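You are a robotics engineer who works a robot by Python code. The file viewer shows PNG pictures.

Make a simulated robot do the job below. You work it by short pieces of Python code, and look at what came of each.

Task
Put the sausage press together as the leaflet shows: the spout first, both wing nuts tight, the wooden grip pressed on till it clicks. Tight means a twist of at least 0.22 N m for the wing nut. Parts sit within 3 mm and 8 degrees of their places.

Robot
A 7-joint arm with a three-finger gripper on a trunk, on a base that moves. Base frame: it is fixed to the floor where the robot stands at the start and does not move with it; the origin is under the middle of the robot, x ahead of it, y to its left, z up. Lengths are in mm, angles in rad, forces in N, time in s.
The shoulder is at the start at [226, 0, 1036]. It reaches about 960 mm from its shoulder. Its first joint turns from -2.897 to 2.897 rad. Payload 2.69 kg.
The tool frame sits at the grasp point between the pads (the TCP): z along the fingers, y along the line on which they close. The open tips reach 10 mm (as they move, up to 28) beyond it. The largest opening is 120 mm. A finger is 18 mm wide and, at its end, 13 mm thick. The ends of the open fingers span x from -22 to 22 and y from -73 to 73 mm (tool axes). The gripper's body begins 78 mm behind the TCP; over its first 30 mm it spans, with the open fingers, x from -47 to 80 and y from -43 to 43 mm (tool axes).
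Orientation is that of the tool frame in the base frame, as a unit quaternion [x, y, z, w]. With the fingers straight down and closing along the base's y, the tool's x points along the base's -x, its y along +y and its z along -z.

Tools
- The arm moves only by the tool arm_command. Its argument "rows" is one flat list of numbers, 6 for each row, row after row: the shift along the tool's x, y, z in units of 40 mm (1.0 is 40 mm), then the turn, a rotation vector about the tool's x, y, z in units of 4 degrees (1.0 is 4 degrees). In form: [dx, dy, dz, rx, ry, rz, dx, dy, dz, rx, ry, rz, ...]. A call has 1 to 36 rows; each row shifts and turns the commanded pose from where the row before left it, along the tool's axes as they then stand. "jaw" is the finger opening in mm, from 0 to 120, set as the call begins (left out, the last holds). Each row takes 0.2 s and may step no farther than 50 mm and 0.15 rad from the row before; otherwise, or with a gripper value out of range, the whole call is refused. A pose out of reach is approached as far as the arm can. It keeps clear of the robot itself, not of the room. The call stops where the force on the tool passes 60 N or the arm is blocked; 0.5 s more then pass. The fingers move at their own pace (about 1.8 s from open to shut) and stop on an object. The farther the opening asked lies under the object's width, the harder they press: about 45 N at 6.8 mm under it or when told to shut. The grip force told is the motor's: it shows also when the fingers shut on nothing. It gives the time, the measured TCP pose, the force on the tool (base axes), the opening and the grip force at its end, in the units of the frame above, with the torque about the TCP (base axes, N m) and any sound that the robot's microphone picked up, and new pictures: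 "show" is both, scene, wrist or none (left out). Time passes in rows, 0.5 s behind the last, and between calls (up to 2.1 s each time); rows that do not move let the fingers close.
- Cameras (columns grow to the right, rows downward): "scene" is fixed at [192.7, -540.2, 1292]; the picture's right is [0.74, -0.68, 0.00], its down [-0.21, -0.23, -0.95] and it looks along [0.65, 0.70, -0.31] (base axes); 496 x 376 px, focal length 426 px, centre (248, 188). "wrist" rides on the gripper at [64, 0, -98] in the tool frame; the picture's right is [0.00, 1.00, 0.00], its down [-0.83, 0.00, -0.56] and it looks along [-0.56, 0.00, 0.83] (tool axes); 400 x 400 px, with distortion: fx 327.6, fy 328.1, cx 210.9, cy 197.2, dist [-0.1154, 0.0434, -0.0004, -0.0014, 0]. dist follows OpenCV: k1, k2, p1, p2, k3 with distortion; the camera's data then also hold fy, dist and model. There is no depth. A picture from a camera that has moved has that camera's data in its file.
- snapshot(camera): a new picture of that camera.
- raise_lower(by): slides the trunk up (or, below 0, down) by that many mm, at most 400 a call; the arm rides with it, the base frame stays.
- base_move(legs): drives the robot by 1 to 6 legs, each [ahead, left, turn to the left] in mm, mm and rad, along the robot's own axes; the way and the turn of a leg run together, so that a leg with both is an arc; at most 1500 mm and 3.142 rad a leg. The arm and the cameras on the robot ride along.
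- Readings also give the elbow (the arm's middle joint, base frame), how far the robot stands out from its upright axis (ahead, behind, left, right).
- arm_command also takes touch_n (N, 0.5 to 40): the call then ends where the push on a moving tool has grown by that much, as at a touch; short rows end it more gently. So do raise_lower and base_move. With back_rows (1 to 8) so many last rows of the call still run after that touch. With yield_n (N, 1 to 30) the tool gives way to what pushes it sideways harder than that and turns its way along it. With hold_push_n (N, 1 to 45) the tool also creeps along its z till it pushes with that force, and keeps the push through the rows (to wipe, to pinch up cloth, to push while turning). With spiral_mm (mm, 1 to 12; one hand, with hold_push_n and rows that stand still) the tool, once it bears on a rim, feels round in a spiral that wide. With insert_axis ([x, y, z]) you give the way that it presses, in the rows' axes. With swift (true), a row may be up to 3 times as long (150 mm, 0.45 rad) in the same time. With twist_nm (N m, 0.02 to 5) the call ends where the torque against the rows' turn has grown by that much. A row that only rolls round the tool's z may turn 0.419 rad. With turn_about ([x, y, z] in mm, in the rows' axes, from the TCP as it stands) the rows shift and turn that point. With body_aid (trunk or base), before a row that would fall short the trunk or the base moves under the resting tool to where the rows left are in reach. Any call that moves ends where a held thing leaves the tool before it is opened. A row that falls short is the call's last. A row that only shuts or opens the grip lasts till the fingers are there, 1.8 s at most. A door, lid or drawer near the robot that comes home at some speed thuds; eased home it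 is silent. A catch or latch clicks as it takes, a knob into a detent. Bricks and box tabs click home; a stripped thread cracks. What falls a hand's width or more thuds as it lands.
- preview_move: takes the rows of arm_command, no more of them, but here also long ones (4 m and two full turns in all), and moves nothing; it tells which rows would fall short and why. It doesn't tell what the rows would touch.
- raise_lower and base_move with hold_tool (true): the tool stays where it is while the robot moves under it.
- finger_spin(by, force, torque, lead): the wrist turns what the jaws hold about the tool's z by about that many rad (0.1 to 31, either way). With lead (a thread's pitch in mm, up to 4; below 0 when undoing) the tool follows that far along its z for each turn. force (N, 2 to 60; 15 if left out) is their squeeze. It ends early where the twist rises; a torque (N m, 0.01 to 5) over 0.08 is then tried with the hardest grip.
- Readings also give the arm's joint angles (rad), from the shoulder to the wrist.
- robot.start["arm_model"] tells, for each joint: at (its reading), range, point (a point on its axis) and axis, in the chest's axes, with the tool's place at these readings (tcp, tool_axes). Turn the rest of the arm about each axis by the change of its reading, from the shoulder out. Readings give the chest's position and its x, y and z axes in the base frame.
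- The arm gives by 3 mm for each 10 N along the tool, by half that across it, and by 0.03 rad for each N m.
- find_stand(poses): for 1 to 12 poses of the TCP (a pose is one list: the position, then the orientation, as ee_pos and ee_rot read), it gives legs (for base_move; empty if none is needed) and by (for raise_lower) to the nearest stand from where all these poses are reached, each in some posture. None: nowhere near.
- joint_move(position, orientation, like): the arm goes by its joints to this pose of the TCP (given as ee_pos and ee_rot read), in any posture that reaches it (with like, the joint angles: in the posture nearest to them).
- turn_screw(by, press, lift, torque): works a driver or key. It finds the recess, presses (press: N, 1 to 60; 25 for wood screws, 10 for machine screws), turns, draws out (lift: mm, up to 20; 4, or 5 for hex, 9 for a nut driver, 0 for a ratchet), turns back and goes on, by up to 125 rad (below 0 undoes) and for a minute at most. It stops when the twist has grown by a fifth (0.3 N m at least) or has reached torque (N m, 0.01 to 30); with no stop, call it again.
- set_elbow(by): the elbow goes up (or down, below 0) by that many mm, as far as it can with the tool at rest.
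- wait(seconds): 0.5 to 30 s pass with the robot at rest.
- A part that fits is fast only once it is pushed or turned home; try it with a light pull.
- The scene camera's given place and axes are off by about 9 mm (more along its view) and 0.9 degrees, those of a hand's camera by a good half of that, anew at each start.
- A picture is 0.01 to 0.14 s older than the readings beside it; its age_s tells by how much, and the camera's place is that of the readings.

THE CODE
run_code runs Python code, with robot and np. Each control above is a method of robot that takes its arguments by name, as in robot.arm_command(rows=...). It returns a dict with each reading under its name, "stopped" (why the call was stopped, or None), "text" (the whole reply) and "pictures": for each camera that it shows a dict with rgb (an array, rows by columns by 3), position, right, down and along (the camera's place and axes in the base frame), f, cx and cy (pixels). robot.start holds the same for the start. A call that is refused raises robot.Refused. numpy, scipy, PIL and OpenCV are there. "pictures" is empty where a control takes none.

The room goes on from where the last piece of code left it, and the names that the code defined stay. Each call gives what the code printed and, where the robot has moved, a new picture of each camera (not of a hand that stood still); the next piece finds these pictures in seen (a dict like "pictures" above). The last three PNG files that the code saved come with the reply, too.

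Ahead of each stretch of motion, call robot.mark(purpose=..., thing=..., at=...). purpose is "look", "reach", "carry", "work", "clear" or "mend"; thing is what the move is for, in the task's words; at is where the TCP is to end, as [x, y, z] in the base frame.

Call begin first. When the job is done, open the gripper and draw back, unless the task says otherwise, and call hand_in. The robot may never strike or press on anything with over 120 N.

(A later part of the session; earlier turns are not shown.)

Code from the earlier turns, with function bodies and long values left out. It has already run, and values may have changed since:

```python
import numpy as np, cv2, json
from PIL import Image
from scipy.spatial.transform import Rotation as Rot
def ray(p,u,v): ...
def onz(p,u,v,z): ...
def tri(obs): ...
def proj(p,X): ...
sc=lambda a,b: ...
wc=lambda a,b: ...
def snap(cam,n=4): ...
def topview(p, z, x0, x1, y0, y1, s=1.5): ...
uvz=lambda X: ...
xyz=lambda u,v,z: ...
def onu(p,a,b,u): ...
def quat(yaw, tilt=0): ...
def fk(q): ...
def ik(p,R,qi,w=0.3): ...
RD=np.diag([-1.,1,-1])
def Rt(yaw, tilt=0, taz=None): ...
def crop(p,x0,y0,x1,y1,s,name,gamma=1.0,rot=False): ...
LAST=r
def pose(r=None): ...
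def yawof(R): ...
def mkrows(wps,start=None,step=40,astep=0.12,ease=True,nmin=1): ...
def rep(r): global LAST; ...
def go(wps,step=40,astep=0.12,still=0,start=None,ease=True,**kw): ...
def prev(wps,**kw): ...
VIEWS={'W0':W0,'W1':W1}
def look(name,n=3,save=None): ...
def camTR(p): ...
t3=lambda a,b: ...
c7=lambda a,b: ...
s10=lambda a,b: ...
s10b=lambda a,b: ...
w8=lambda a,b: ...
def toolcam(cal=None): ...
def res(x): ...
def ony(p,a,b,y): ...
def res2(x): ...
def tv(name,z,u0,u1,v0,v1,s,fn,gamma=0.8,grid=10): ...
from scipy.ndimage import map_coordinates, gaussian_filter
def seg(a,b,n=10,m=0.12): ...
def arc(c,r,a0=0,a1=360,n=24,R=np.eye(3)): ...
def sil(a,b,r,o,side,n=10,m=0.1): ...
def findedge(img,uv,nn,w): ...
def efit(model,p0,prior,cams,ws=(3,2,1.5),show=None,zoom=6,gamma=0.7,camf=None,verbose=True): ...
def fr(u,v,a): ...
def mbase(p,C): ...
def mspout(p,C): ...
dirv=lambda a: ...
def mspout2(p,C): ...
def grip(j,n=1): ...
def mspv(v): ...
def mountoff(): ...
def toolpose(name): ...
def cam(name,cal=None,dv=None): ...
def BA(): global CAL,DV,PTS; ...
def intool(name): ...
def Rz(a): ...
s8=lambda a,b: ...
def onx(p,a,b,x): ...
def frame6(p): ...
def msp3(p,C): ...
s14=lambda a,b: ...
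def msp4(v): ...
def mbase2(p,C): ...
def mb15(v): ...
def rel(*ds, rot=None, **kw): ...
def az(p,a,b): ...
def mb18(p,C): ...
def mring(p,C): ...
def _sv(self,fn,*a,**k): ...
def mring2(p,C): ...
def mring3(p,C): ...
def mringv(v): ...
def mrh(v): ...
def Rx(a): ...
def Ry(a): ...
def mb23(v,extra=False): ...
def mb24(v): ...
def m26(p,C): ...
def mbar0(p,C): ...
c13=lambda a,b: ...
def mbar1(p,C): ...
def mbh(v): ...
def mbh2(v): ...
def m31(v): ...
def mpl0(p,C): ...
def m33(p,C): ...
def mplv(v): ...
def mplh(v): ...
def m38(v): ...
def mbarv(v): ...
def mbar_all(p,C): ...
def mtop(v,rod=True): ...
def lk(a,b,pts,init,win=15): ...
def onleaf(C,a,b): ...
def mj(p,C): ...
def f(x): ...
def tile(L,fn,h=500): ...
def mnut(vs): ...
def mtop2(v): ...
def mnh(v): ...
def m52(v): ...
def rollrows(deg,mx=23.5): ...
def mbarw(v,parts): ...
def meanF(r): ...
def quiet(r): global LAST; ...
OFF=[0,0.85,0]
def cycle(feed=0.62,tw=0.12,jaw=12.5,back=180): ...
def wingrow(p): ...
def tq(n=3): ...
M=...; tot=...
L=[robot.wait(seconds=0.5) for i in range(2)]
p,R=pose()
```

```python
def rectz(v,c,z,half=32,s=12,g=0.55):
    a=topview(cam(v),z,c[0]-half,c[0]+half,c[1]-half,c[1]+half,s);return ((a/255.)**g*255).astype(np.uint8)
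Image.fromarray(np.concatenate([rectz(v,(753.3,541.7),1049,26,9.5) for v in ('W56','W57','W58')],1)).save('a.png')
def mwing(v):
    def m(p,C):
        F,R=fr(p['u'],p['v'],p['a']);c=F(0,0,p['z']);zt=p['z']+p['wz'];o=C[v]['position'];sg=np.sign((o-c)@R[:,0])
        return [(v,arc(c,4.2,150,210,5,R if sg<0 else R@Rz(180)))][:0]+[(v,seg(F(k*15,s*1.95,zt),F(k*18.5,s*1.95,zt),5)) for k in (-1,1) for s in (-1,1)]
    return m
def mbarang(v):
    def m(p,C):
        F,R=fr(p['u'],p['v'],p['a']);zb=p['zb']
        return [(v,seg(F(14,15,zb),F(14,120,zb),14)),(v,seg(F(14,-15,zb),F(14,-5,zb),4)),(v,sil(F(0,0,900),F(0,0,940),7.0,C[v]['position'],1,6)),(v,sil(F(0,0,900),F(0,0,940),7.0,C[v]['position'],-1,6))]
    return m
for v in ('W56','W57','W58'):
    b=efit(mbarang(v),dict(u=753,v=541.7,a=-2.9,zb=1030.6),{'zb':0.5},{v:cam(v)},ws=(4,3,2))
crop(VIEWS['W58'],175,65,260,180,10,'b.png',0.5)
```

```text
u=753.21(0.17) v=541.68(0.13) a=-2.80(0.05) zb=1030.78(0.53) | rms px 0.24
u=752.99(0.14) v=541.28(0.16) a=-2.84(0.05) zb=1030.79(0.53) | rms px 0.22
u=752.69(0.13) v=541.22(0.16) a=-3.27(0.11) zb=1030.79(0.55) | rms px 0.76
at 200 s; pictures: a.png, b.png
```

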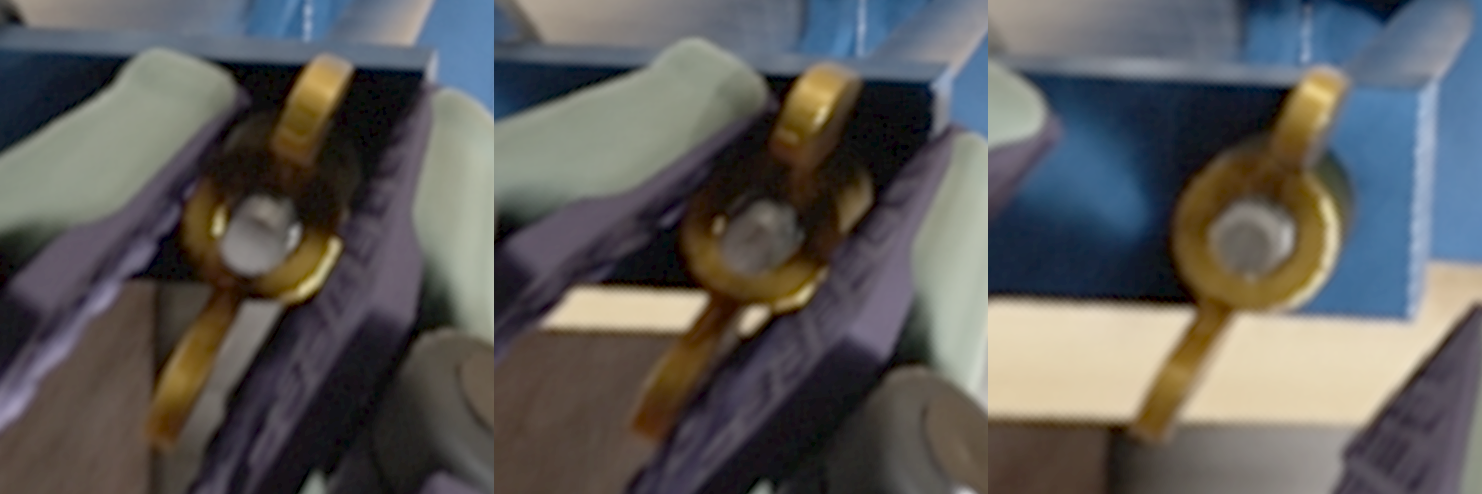

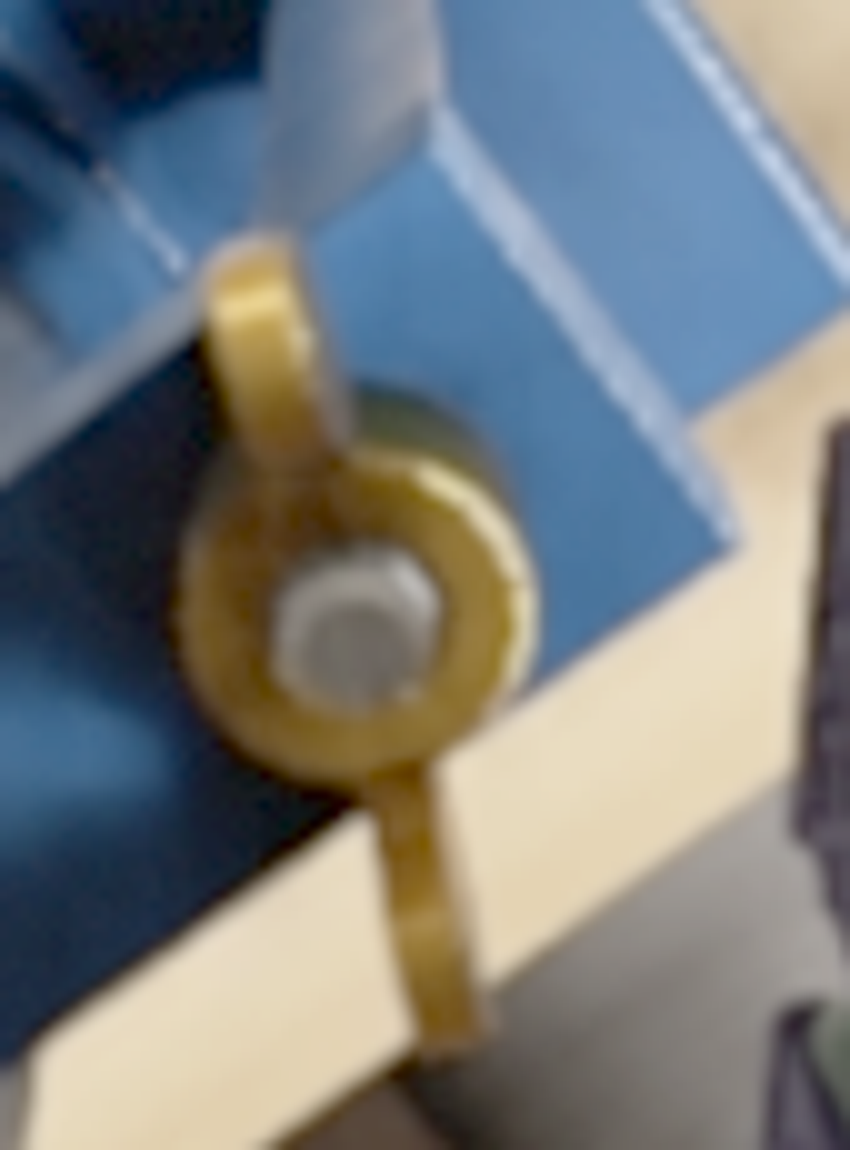

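```python
G=np.array([840.4,164.4,0])-Rz(-249)@[0,0.8,0]
robot.mark(purpose='reach',thing='wing nut',at=list(xyz(G[0],G[1],902)))
go([((762,490,1098),Rt(-238)),((785,400,1060),Rt(-256))],jaw=44);look('W59',save='a.png')
uv=proj(cam('W59'),[753.3,541.7,1038])[0].astype(int);crop(VIEWS['W59'],uv[0]-50,uv[1]-45,uv[0]+50,uv[1]+45,12,'b.png',0.55)
```

```text
t 201.7 uvz [ 786.58  398.56 1060.3 ] yaw 104.16 zaxis [  -0.2   -0.8 -100. ] F [ 0.41 -0.29  1.1 ] M [-0.03  0.   -0.01] open 44.3 gf 0.0 | stop: None
   q [0.798, 2.025, -1.148, 1.932, -0.988, 1.77, 2.613] elbow [ 661.   72. 1210.]
   >> joints allow a turn about the tool's z of: [0.349, -5.76]
at 202 s; pictures: scene, wrist, a.png, b.png
```

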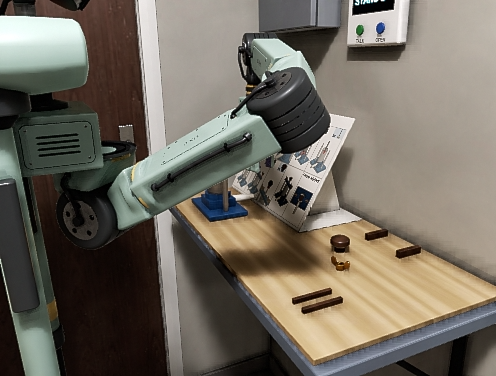

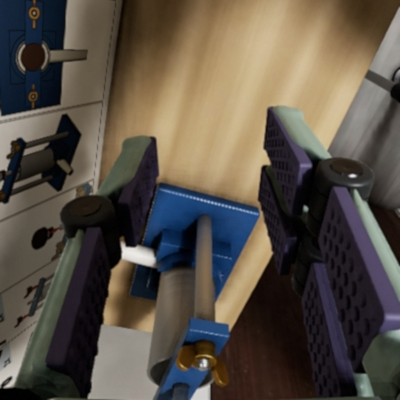

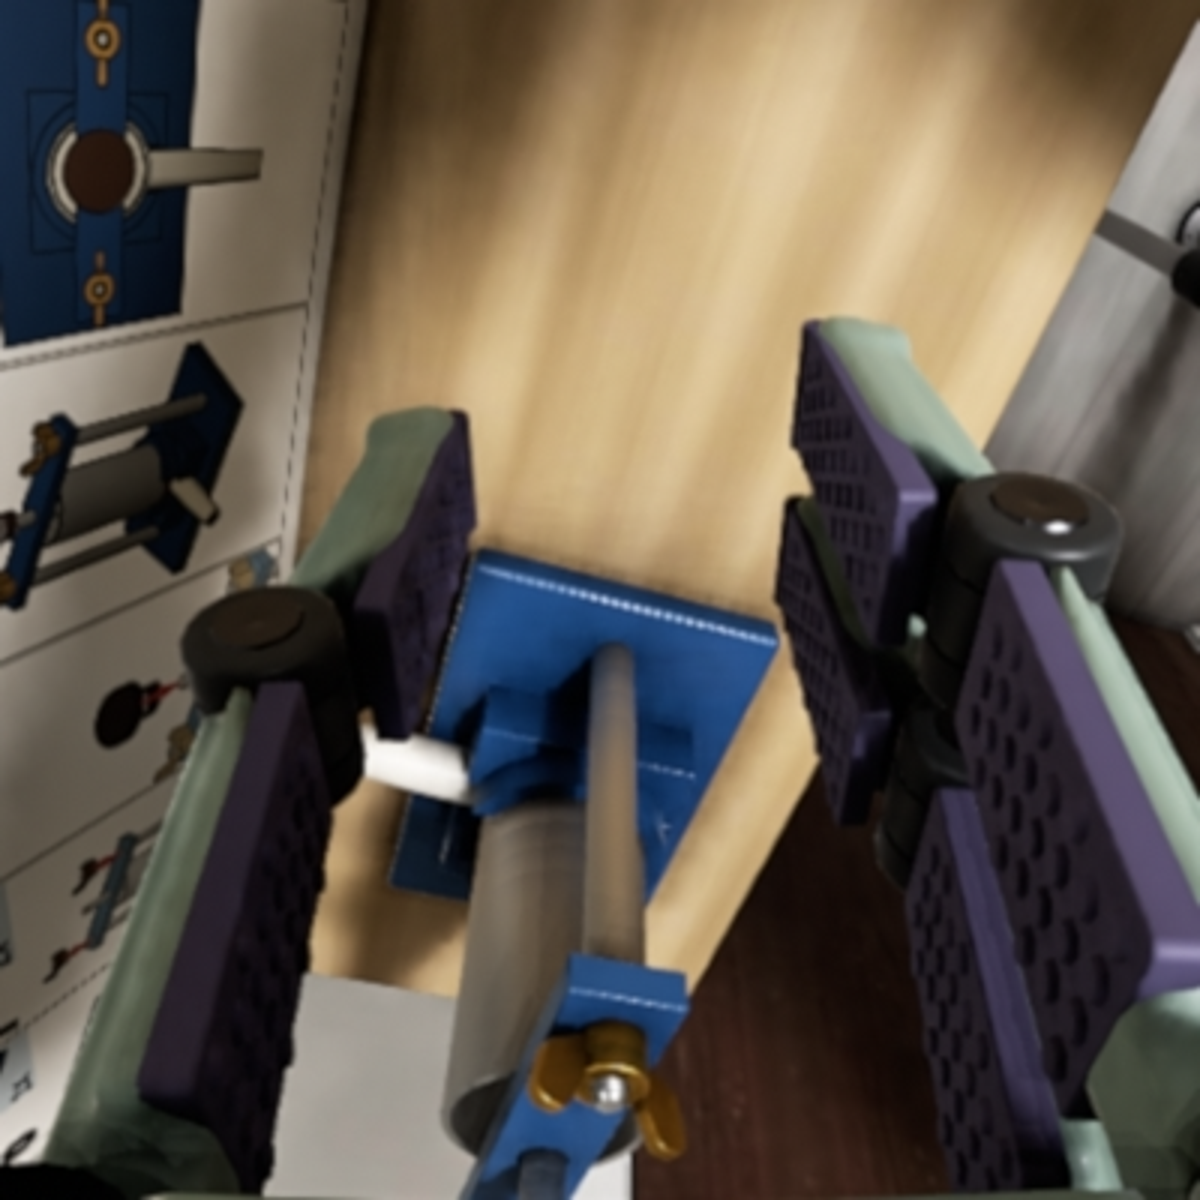

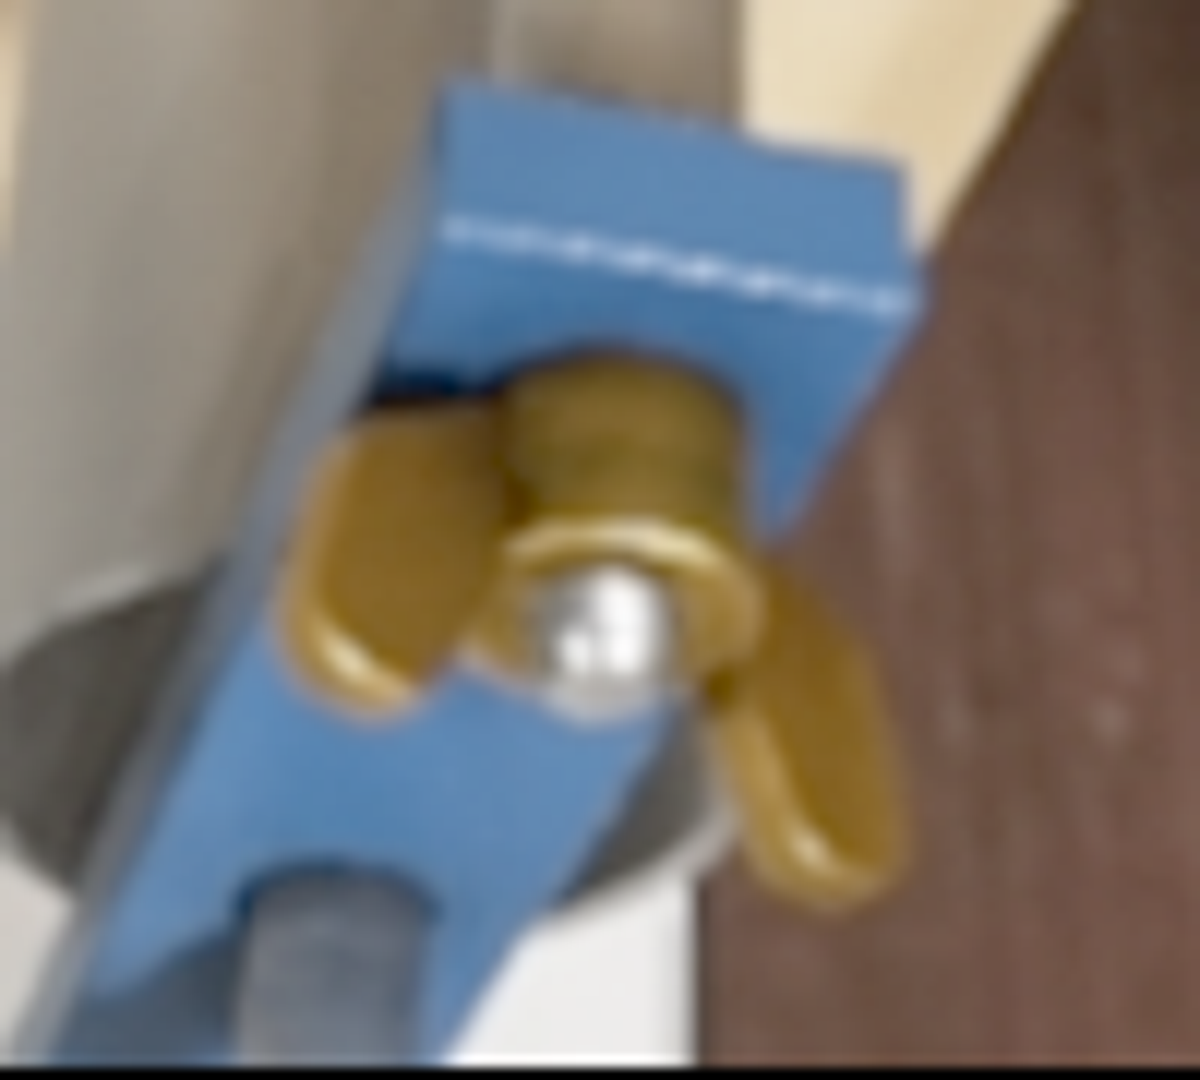

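```python
def mside(v,a0):
    def m(p,C):
        F,R=fr(p['u'],p['v'],-2.9);zb=p['zb'];e=-16+p['by']
        return [(v,seg(F(-13,e,zb-p['t']),F(13,e,zb-p['t']),10)),(v,seg(F(-14,-14,zb),F(-14,0,zb),6)),(v,arc(F(0,0,zb+p['gap']),8.9,a0-45,a0+45,10,R)),(v,sil(F(0,0,zb+2),F(0,0,zb+9),8.9,C[v]['position'],-1,5)),(v,sil(F(0,0,950),F(0,0,1000),7.0,C[v]['position'],1,6)),(v,sil(F(0,0,950),F(0,0,1000),7.0,C[v]['position'],-1,6)),(v,arc(F(0,62.1,zb),6.9,a0-40,a0+40,8,R))]
    return m
o=efit(mside('W59',-76),dict(u=753.2,v=541.6,zb=1030.8,t=8.5,by=0,gap=0),{'v':0.7,'by':0.3,'t':0.3,'gap':3},{'W59':cam('W59')},ws=(3,2,1.5),show='b.png',gamma=0.5)
C=cam('W59');uv=proj(C,[753.3,541.7,1038])[0].astype(int);g12=lambda a,b:(uv[0]-50+a/12,uv[1]-45+b/12)
def onv(p,a,b,v):
    o,d=ray(p,a,b);return o+d*(v-o[1])/d[1]
print('bar bottom edge',onv(C,*g12(680,120),525.6),'bar top edge',onv(C,*g12(680,265),525.8),'hub bottom',onv(C,*g12(635,350),532.8),'hub top',onv(C,*g12(625,530),533),'stud top',onv(C,*g12(597,690),541.6))
go([((820,260,1010),Rt(-252)),(G+[0,0,965],Rt(-249)),(G+[0,0,928],Rt(-249))],jaw=30);look('W60',save='a.png')
```

```text
u=753.73(0.17) v=541.57(0.68) zb=1030.19(0.35) t=9.42(0.41) by=-0.30(0.49) gap=0.52(0.16) | rms px 0.25
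bar bottom edge [ 753.08  525.6  1020.47] bar top edge [ 753.09  525.8  1029.82] hub bottom [ 753.9   532.8  1030.94] hub top [ 754.38  533.   1041.86] stud top [ 753.78  541.6  1046.45]
t 204.1 uvz [840.53 167.01 926.  ] yaw 111.05 zaxis [   0.4    0.5 -100. ] F [ 0.06  0.13 -0.4 ] M [0.   0.03 0.01] open 30.0 gf 0.1 | stop: None
   q [1.276, 1.778, -1.37, 1.976, -1.299, 1.665, 1.936] elbow [ 553.  -46. 1119.]
   >> joints allow a turn about the tool's z of: [1.047, -4.887]
at 204 s; pictures: scene, wrist, b.png, a.png
```

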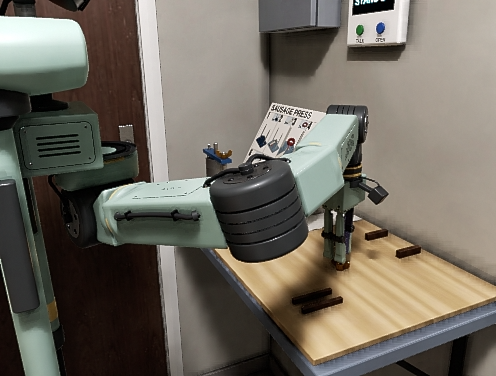

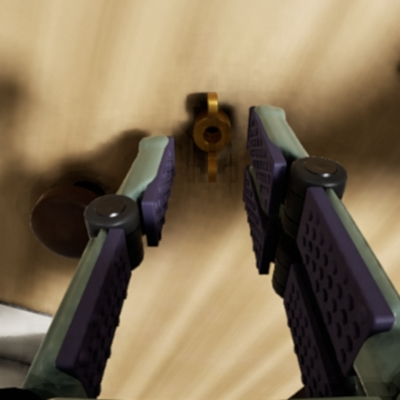

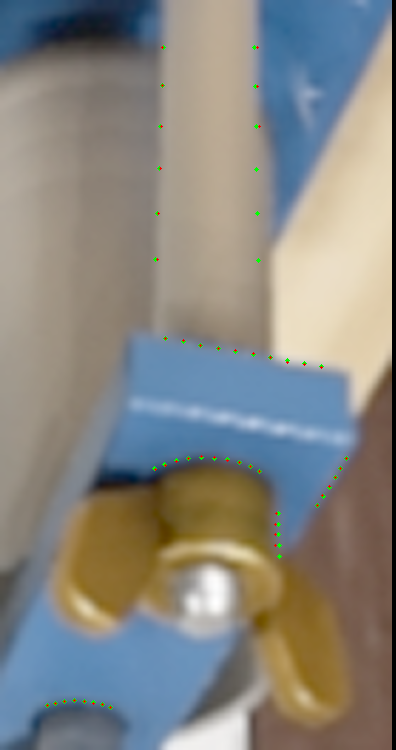

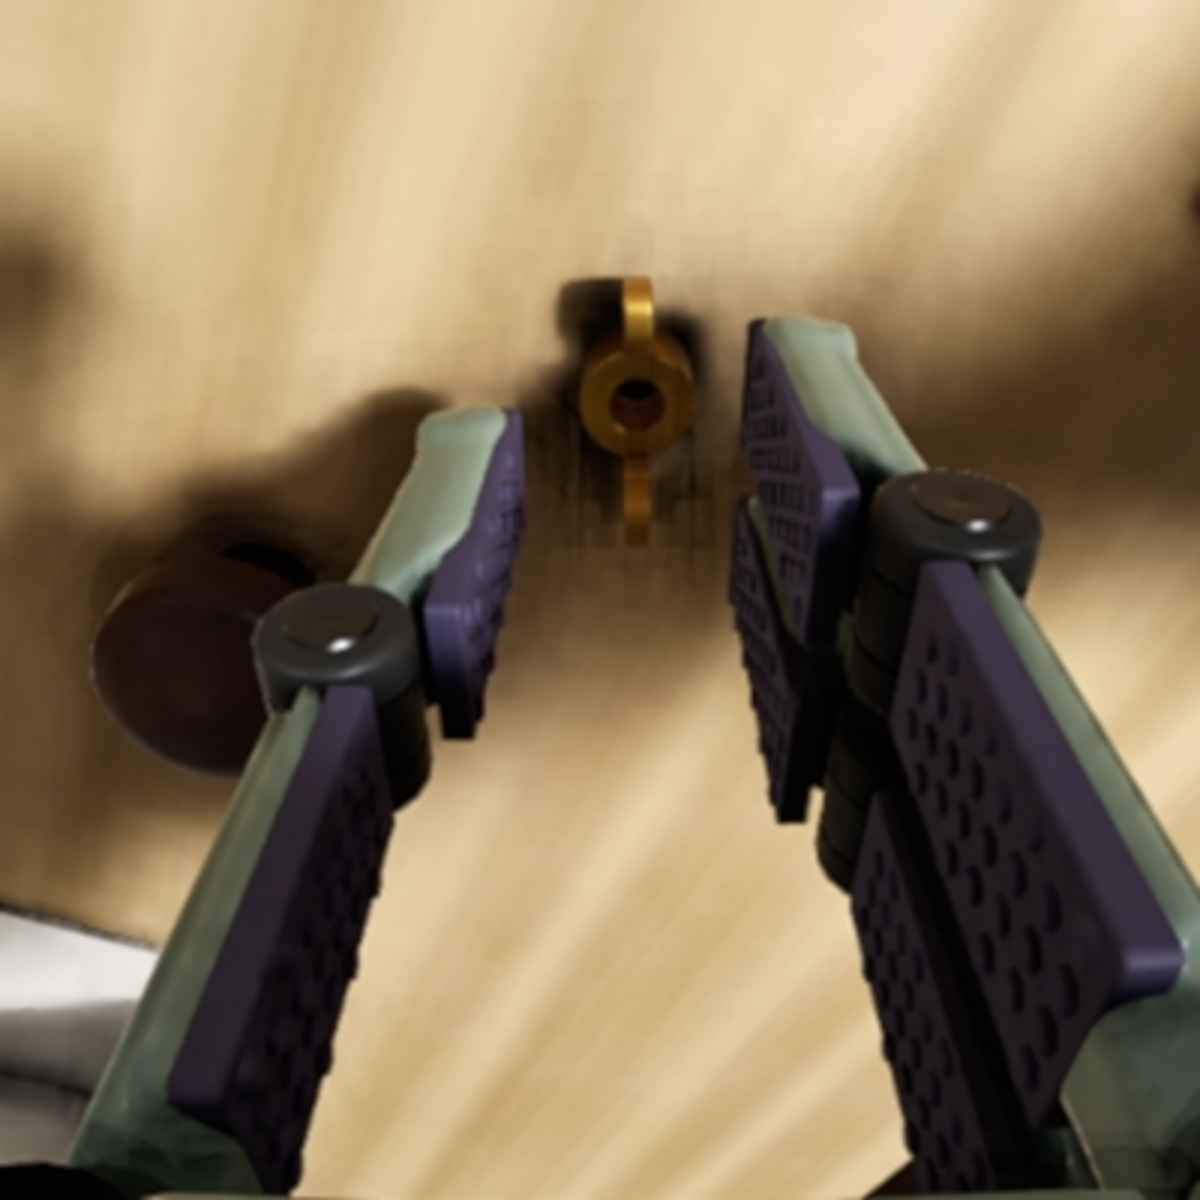

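```python
o=efit(mnh('W60'),dict(u=840.4,v=164.4,z=883.2,r=8.9,ri=4.2,a=111),{'z':0.2,'a':0.01},{'W60':cam('W60')},ws=(5,3,2),show='b.png')
pp,R=cam('W60')['tool'];print(pp,R[:,2]*1000)
d=np.array([o['u'],o['v'],0])-R@[0,0.85,0]-pp*[1,1,0];d[2]=0;print(d)
rel(d+[0,0,-8],d+[0,0,902.2-pp[2]],step=5,touch_n=4,rot=Rot.from_rotvec([-0.003,0.003,0]).as_matrix())
look('W61')
HN=efit(mnh('W61'),dict(u=0,v=0.8,z=-19,r=8.9,ri=4.2,a=0),{'z':0.3,'a':0.01},{'W61':intool('W61')},ws=(5,3,2),show='c.png')
```

```text
u=840.12(0.05) v=164.45(0.10) z=883.20(0.20) r=8.79(0.06) ri=4.20(0.04) a=111.00(0.01) | rms px 0.39
[839.99 167.19 926.12] [   3.98    3.96 -999.98]
[ 0.93 -2.43  0.  ]
t 205.8 uvz [842.03 165.6  902.8 ] yaw 111.05 zaxis [   0.4    0.3 -100. ] F [-0.65  0.74 -0.4 ] M [ 0.05  0.03 -0.03] open 30.0 gf 0.0 | stop: None
   q [1.279, 1.752, -1.415, 1.993, -1.342, 1.632, 1.937] elbow [ 547.  -47. 1109.]
   >> joints allow a turn about the tool's z of: [1.047, -4.887]
u=-0.91(0.17) v=1.04(0.03) z=-19.00(0.30) r=8.81(0.05) ri=4.20(0.04) a=-0.00(0.01) | rms px 0.23
at 206 s; pictures: scene, wrist, b.png, c.png
```

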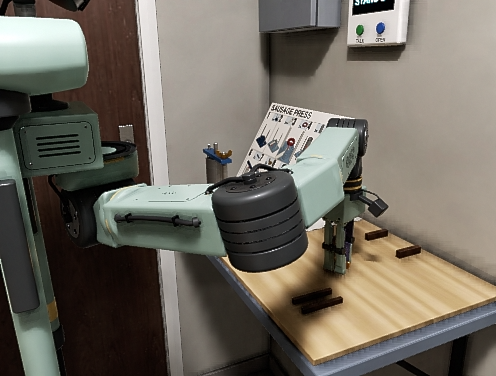

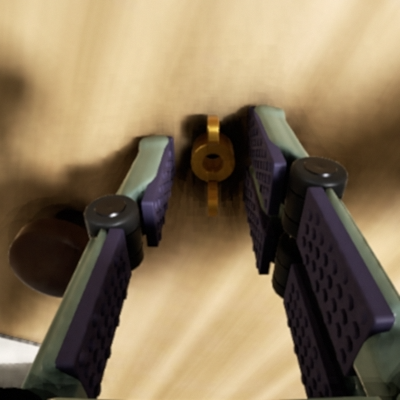

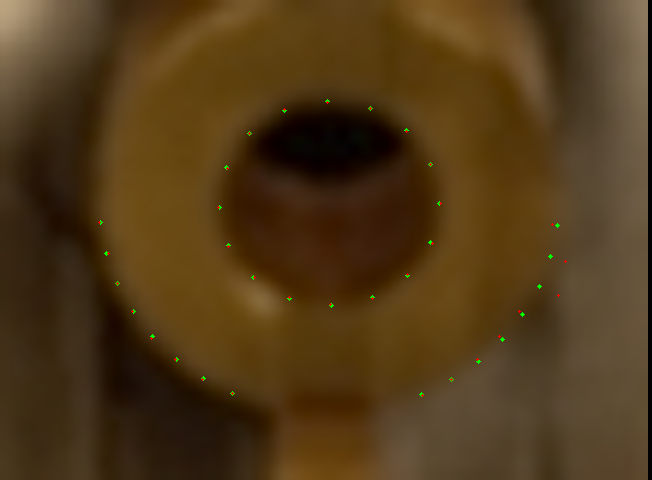

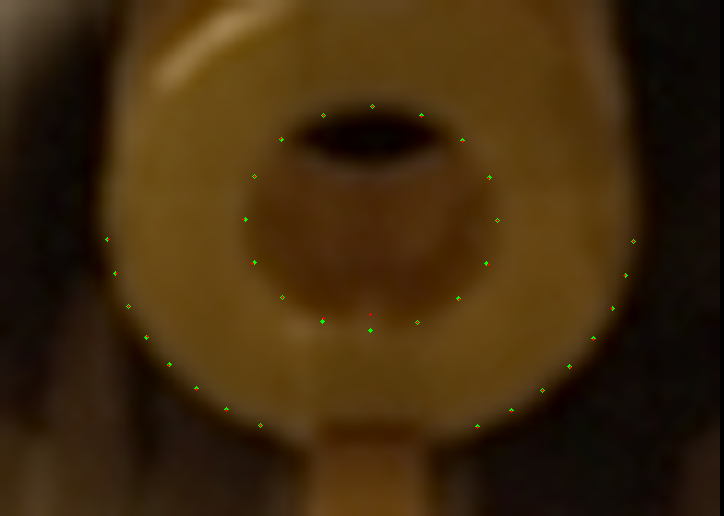

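```python
quiet(robot.arm_command(rows=[0.55/40,0.2/40,0.4/40,0,0,0]+[0]*6*3,jaw=12.5))
robot.mark(purpose='carry',thing='wing nut',at=list(xyz(759.5,665.5,1069)))
rel([0,0,10],[-2,4,35],step=12);look('W62')
HN=efit(mnh('W62'),dict(u=0,v=0.8,z=-19.5,r=8.9,ri=4.2,a=0),{'z':0.1,'a':0.01},{'W62':intool('W62')},ws=(5,3,2),show='c.png')
SL=np.array([759.4,665.6,0]);yw=-10;PN=SL-Rz(yw)@[0,0.85,0]
w=[((825,260,1030),Rt(-195)),((795,430,1100),Rt(-120)),((770,570,1108),Rt(-55)),(PN+[0,-10,1104],Rt(-14)),(PN+[0,0,1094],Rt(yw)),(PN+[0,0,1083],Rt(yw))]
print(len(mkrows(w,step=30,astep=0.142))//6);prev(w,step=30,astep=0.142)
if abs(HN['u'])<1.5 and LAST['opening']>15:
    go(w,step=30,astep=0.142);look('W63',save='a.png')
```

```text
t 207.2 [842.06 165.5  902.8 ] yaw 111.0 F [ 0.06  0.2  -0.05] M [-0.    0.01 -0.03] open 16.7 20.9 j7 1.937  
t 208.3 uvz [838.71 168.11 938.7 ] yaw 110.97 zaxis [  -0.6    0.1 -100. ] F [ 0.38  0.12 -1.4 ] M [-0.02 -0.01  0.  ] open 16.7 gf 20.6 | stop: None
   q [1.271, 1.801, -1.358, 1.963, -1.271, 1.681, 1.936] elbow [ 552.  -45. 1126.]
   >> joints allow a turn about the tool's z of: [1.047, -4.887]
u=-0.52(0.08) v=0.76(0.04) z=-19.50(0.10) r=8.71(0.07) ri=4.42(0.04) a=0.00(0.01) | rms px 0.52
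31
every row is in reach
t 215.0 uvz [ 759.26  666.48 1081.5 ] yaw -10.00 zaxis [   0.8    0.3 -100. ] F [ 0.22 -0.35 -0.2 ] M [-0.02  0.02  0.03] open 16.7 gf 20.8 | stop: None
   q [-0.068, 1.918, -1.208, 1.449, -1.251, 1.95, -1.328] elbow [ 750.  334. 1173.]
   >> joints allow a turn about the tool's z of: [4.363, -1.571]
at 215 s; pictures: scene, wrist, c.png, a.png
```

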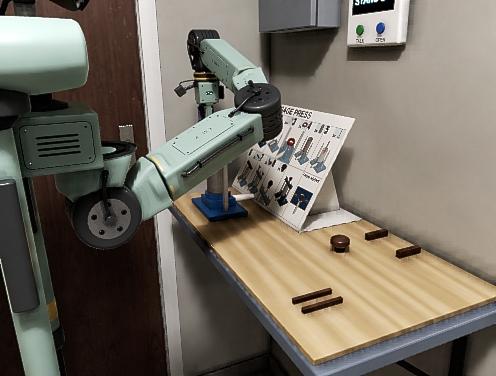

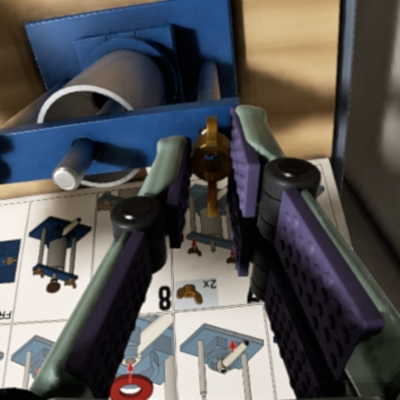

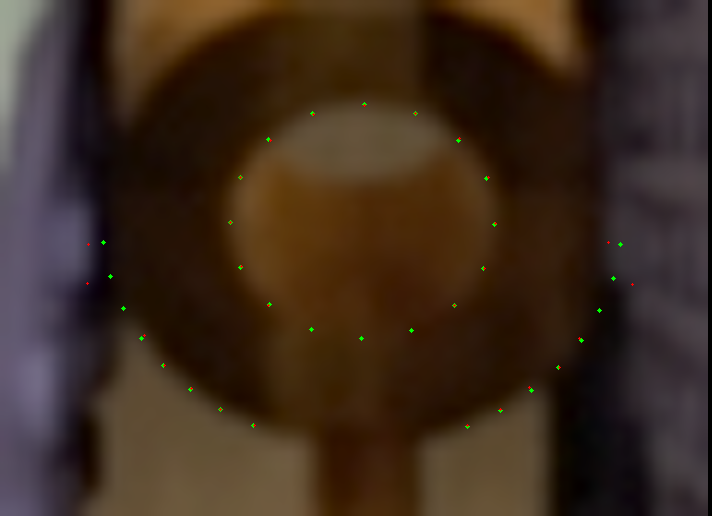

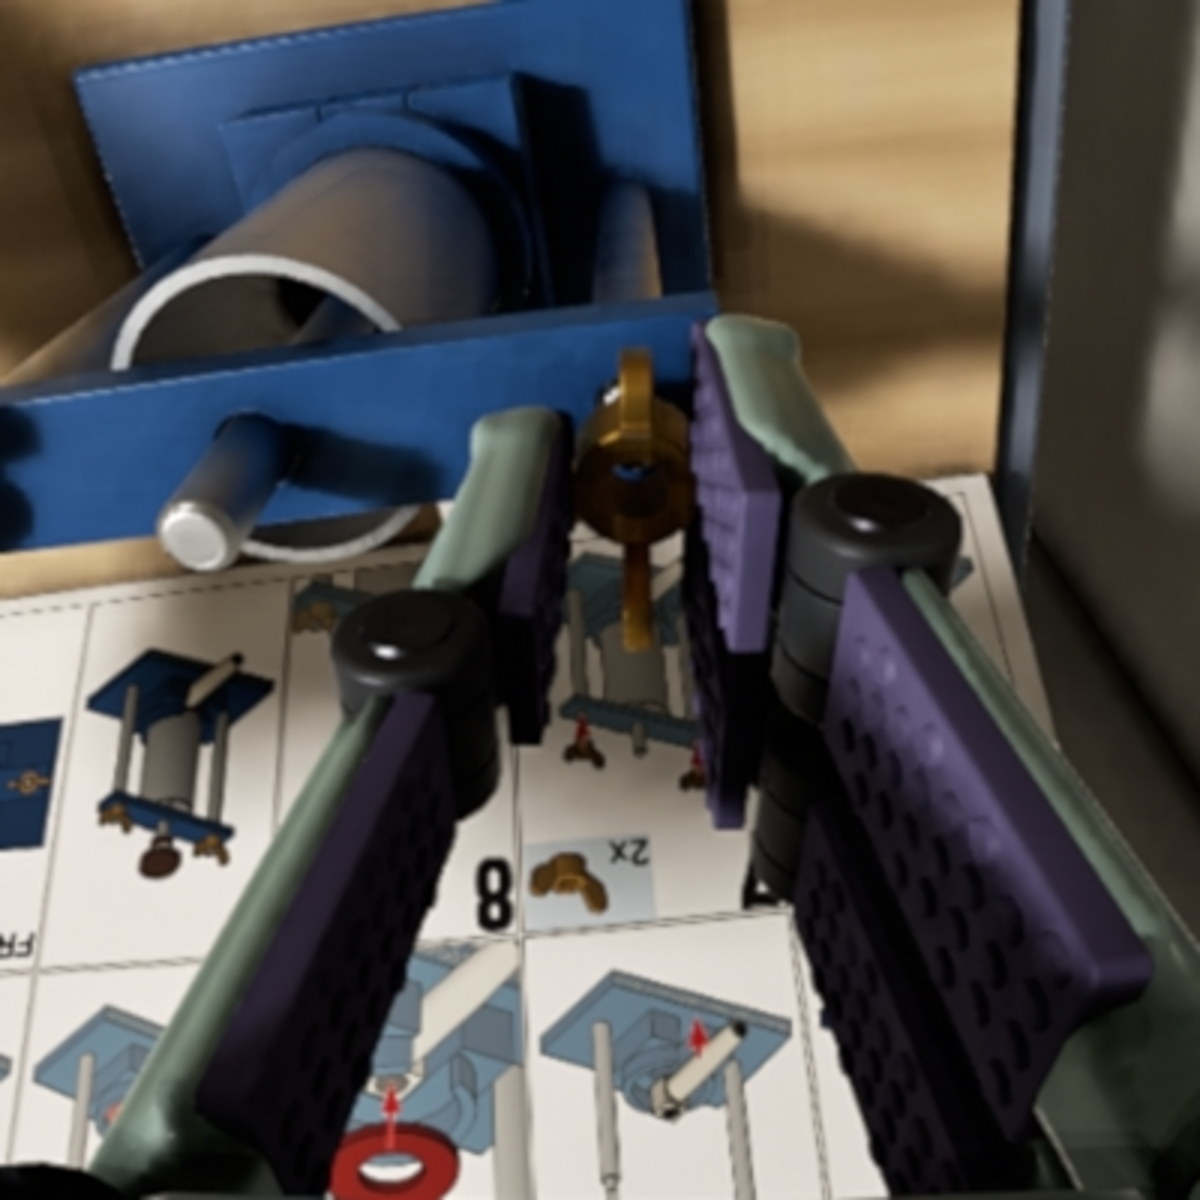

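```python
def m63(v):
    def m(p,C):
        F,R=fr(p['u'],p['v'],p['a']);o=C[v]['position'];zb=p['zb'];bx=p['bx']
        return [(v,sil(F(0,0,910),F(0,0,985),p['rp'],o,s,8)) for s in (-1,1)]+[(v,seg(F(bx-14,10,zb),F(bx-14,-100,zb),18)),(v,seg(F(bx-14,12,zb-p['t']),F(bx-14,-40,zb-p['t']),10)),
          (v,seg(F(bx+14,-100,zb),F(bx+14,-72,zb),6)),(v,seg(F(bx+14,-55,zb),F(bx+14,-35,zb),6)),(v,arc(F(p['rx'],-62.1+p['ry'],1058.7),5.95,-100,40,10,R)),(v,sil(F(p['rx'],-62.1+p['ry'],1036),F(p['rx'],-62.1+p['ry'],1058),5.95,o,1,6)),(v,sil(F(p['rx'],-62.1+p['ry'],1036),F(p['rx'],-62.1+p['ry'],1058),5.95,o,-1,6))]
    return m
o=efit(m63('W63'),dict(u=759.4,v=665.6,a=-2.9,zb=1030.5,t=9,bx=0.2,rp=7.1,rx=-0.4,ry=0.5),{'a':0.2,'zb':0.7,'t':0.3,'bx':0.1,'rp':0.2,'rx':0.2,'ry':0.4},{'W63':cam('W63')},ws=(4,3,2),show='c.png')
pp,R=cam('W63')['tool'];nb=pp+R@RD@[0,0.8,-31];print(pp,R[:,2]*1000,'nut bottom',nb,'d',np.array([o['u'],o['v']])-nb[:2])
tile([(v,(182,105,242,225),0.5) for v in ('W52','W63')],'b.png',900)
```

```text
u=760.19(0.15) v=666.57(0.07) a=-2.86(0.07) zb=1030.33(0.36) t=9.41(0.24) bx=0.17(0.10) rp=7.16(0.06) rx=-0.28(0.16) ry=-0.26(0.10) | rms px 0.37
[ 759.28  666.66 1081.59] [   6.66    2.56 -999.97] nut bottom [ 759.62  667.53 1050.6 ] d [ 0.57 -0.96]
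at 215 s; pictures: c.png, b.png
```

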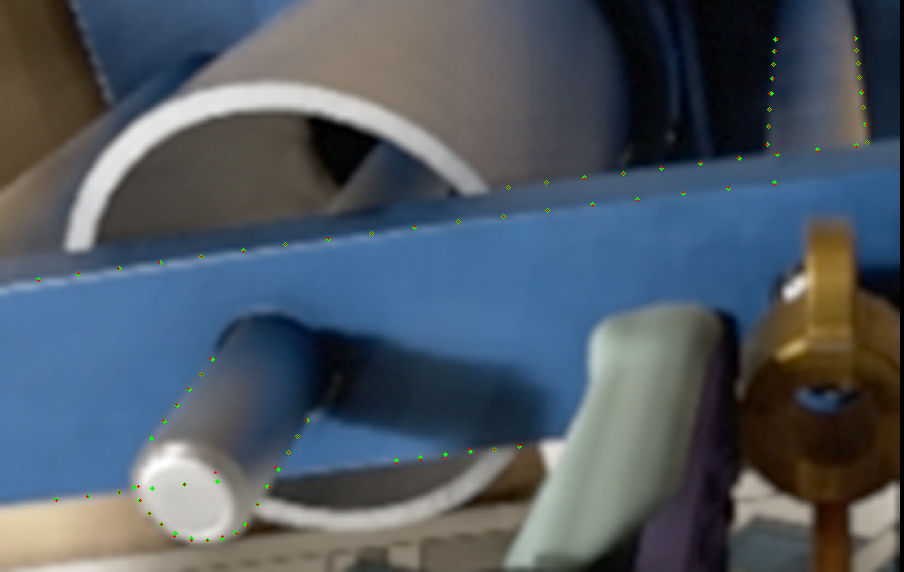

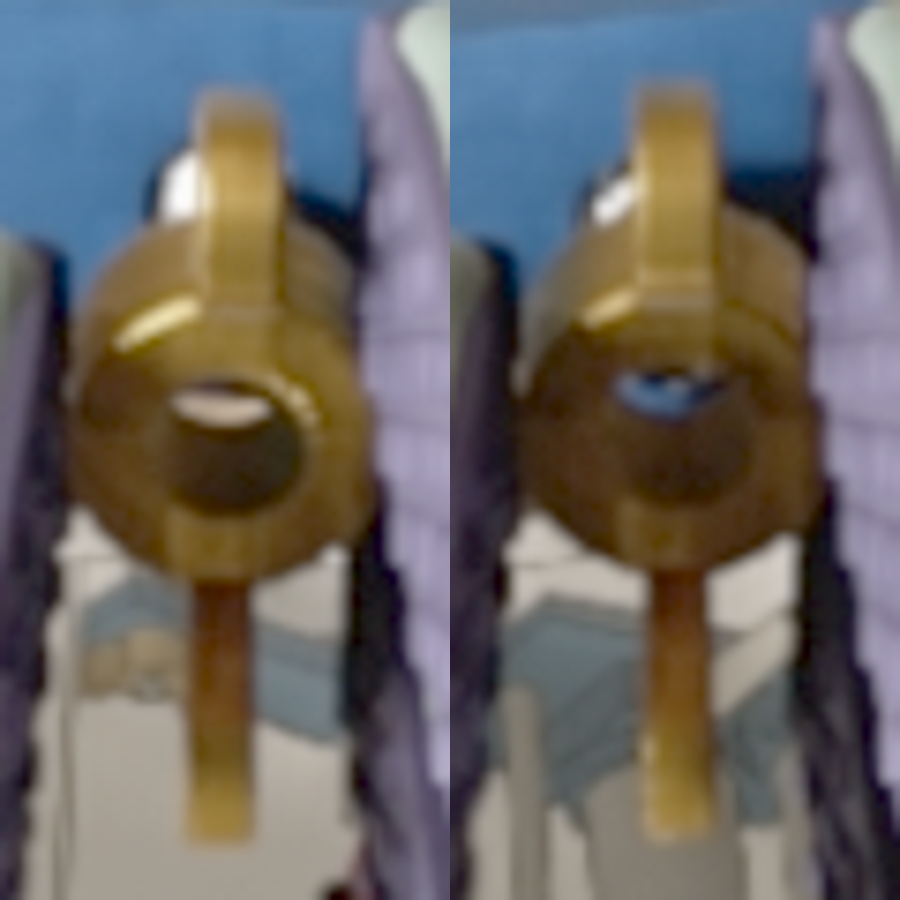

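```python
p,R=pose();R2=Rot.from_rotvec([-0.002,0.005,0]).as_matrix()@R;d=np.array([0.75,-0.9,0]);z0=p[2]
rows=mkrows([(p+d+[0,0,-0.8],R2)],step=0.8,ease=False)+mkrows([(p+d+[0,0,-16],R2)],start=(p+d+[0,0,-0.8],R2),step=1.2,ease=False)
rep(robot.arm_command(rows=rows,touch_n=3));dz=z0-pose()[0][2];print('went down',dz)
look('W64');tile([(v,(182,105,242,225),0.5) for v in ('W53','W64')],'b.png',900)
if 10<dz<15 and LAST['stopped']:
    robot.mark(purpose='work',thing='wing nut',at=list(xyz(760,666.3,1064)))
    quiet(robot.arm_command(rows=[0,0,1.4/40,0,0,0]+rollrows(225)+[0]*12,turn_about=OFF,twist_nm=0.15))
    look('W65',save='a.png')
```

```text
t 216.5 uvz [ 759.13  663.61 1080.9 ] yaw -9.89 zaxis [   0.2   -0.4 -100. ] F [-0.67 -0.21 -0.4 ] M [ 0.03 -0.01 -0.05] open 16.7 gf 20.6 | stop: stopped in row 5: the force on the tool changed by as much as was asked; the commanded pose now lies on the row's line, as far along as the tool got
   q [-0.068, 1.916, -1.211, 1.447, -1.248, 1.955, -1.328] elbow [ 750.  334. 1173.]
   >> joints allow a turn about the tool's z of: [4.363, -1.571]
   >> stopped in row 5: the force on the tool changed by as much as was asked; the commanded pose now lies on the row's line, as far along as the tool got
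went down 0.599999999999909
at 217 s; pictures: scene, wrist, b.png
```

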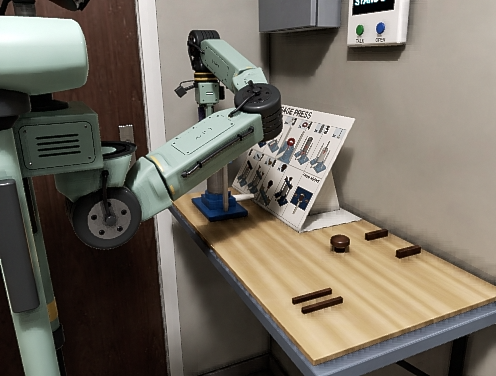

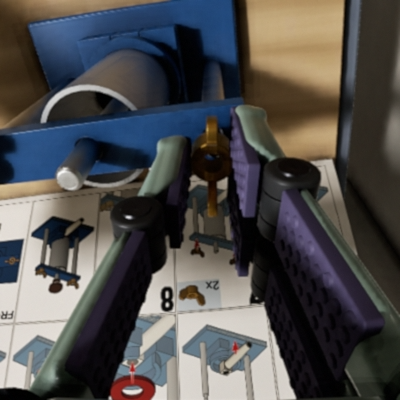

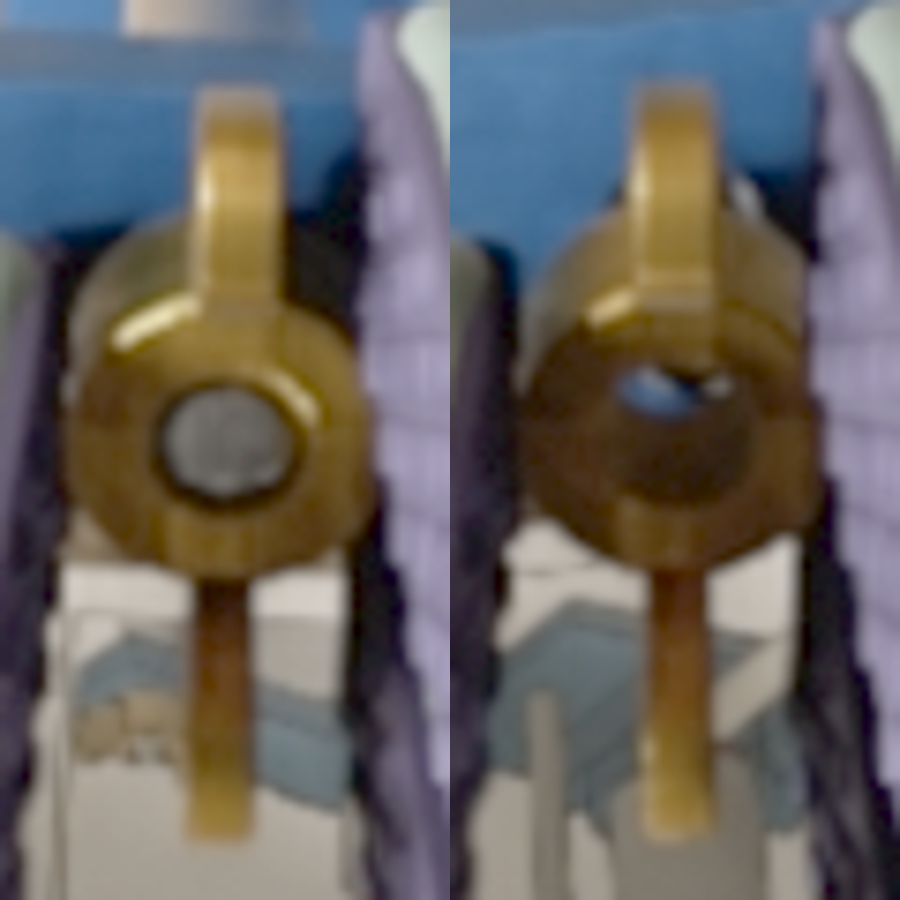

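```python
def relstud(v):
    o=efit(m63(v),dict(u=760,v=666.2,a=-2.9,zb=1030.4,t=9.3,bx=0.2,rp=7.15,rx=-0.3,ry=-0.25),{'a':0.2,'zb':0.7,'t':0.1,'bx':0.05,'rp':0.1,'rx':0.1,'ry':0.1},{v:cam(v)},ws=(5,3,2),show='c.png')
    pp,R=cam(v)['tool'];nb=pp+R@RD@[0,0.8,-31];d=np.array([o['u'],o['v']])-nb[:2];print(pp,R[:,2]*1000,'nut bottom',nb,'above bar',nb[2]-o['zb'],'d',d);return d
relstud('W63');d=relstud('W64')
```

```text
u=760.16(0.10) v=666.57(0.06) a=-2.85(0.06) zb=1030.30(0.27) t=9.34(0.10) bx=0.19(0.05) rp=7.16(0.05) rx=-0.27(0.09) ry=-0.26(0.07) | rms px 0.36
[ 759.28  666.66 1081.59] [   6.66    2.56 -999.97] nut bottom [ 759.62  667.53 1050.6 ] above bar 20.29720296240839 d [ 0.54 -0.96]
u=759.85(0.11) v=665.48(0.06) a=-2.85(0.06) zb=1030.00(0.29) t=9.32(0.10) bx=0.19(0.05) rp=7.15(0.05) rx=-0.25(0.10) ry=-0.40(0.09) | rms px 0.32
[ 759.07  663.88 1080.46] [   2.02   -4.22 -999.99] nut bottom [ 759.27  664.53 1049.46] above bar 19.465502439337342 d [0.58 0.95]
at 217 s; pictures: c.png
```

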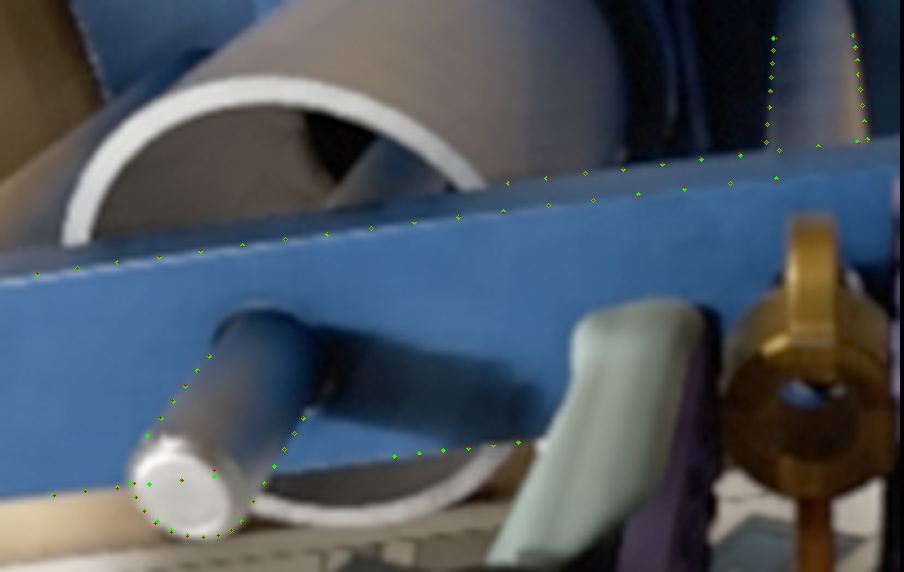

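```python
rel([d[0],d[1],-0.8],step=2,ease=False);look('W66');d=relstud('W66')
tile([(v,(182,105,242,225),0.5) for v in ('W52','W66')],'b.png',900)
```

```text
t 217.1 uvz [ 760.08  665.9  1080.7 ] yaw -10.01 zaxis [   0.2   -0.6 -100. ] F [0.45 0.25 0.9 ] M [ 0.03 -0.02  0.04] open 16.7 gf 20.6 | stop: None
   q [-0.063, 1.936, -1.232, 1.445, -1.23, 1.936, -1.337] elbow [ 745.  333. 1179.]
   >> joints allow a turn about the tool's z of: [4.363, -1.571]
u=759.90(0.12) v=666.41(0.06) a=-2.78(0.06) zb=1030.15(0.33) t=9.36(0.11) bx=0.18(0.05) rp=7.17(0.05) rx=-0.21(0.12) ry=-0.41(0.11) | rms px 0.35
[ 759.62  666.13 1080.58] [   1.58   -6.09 -999.98] nut bottom [ 759.81  666.73 1049.58] above bar 19.42516768993778 d [ 0.09 -0.32]
at 217 s; pictures: scene, wrist, c.png, b.png
```

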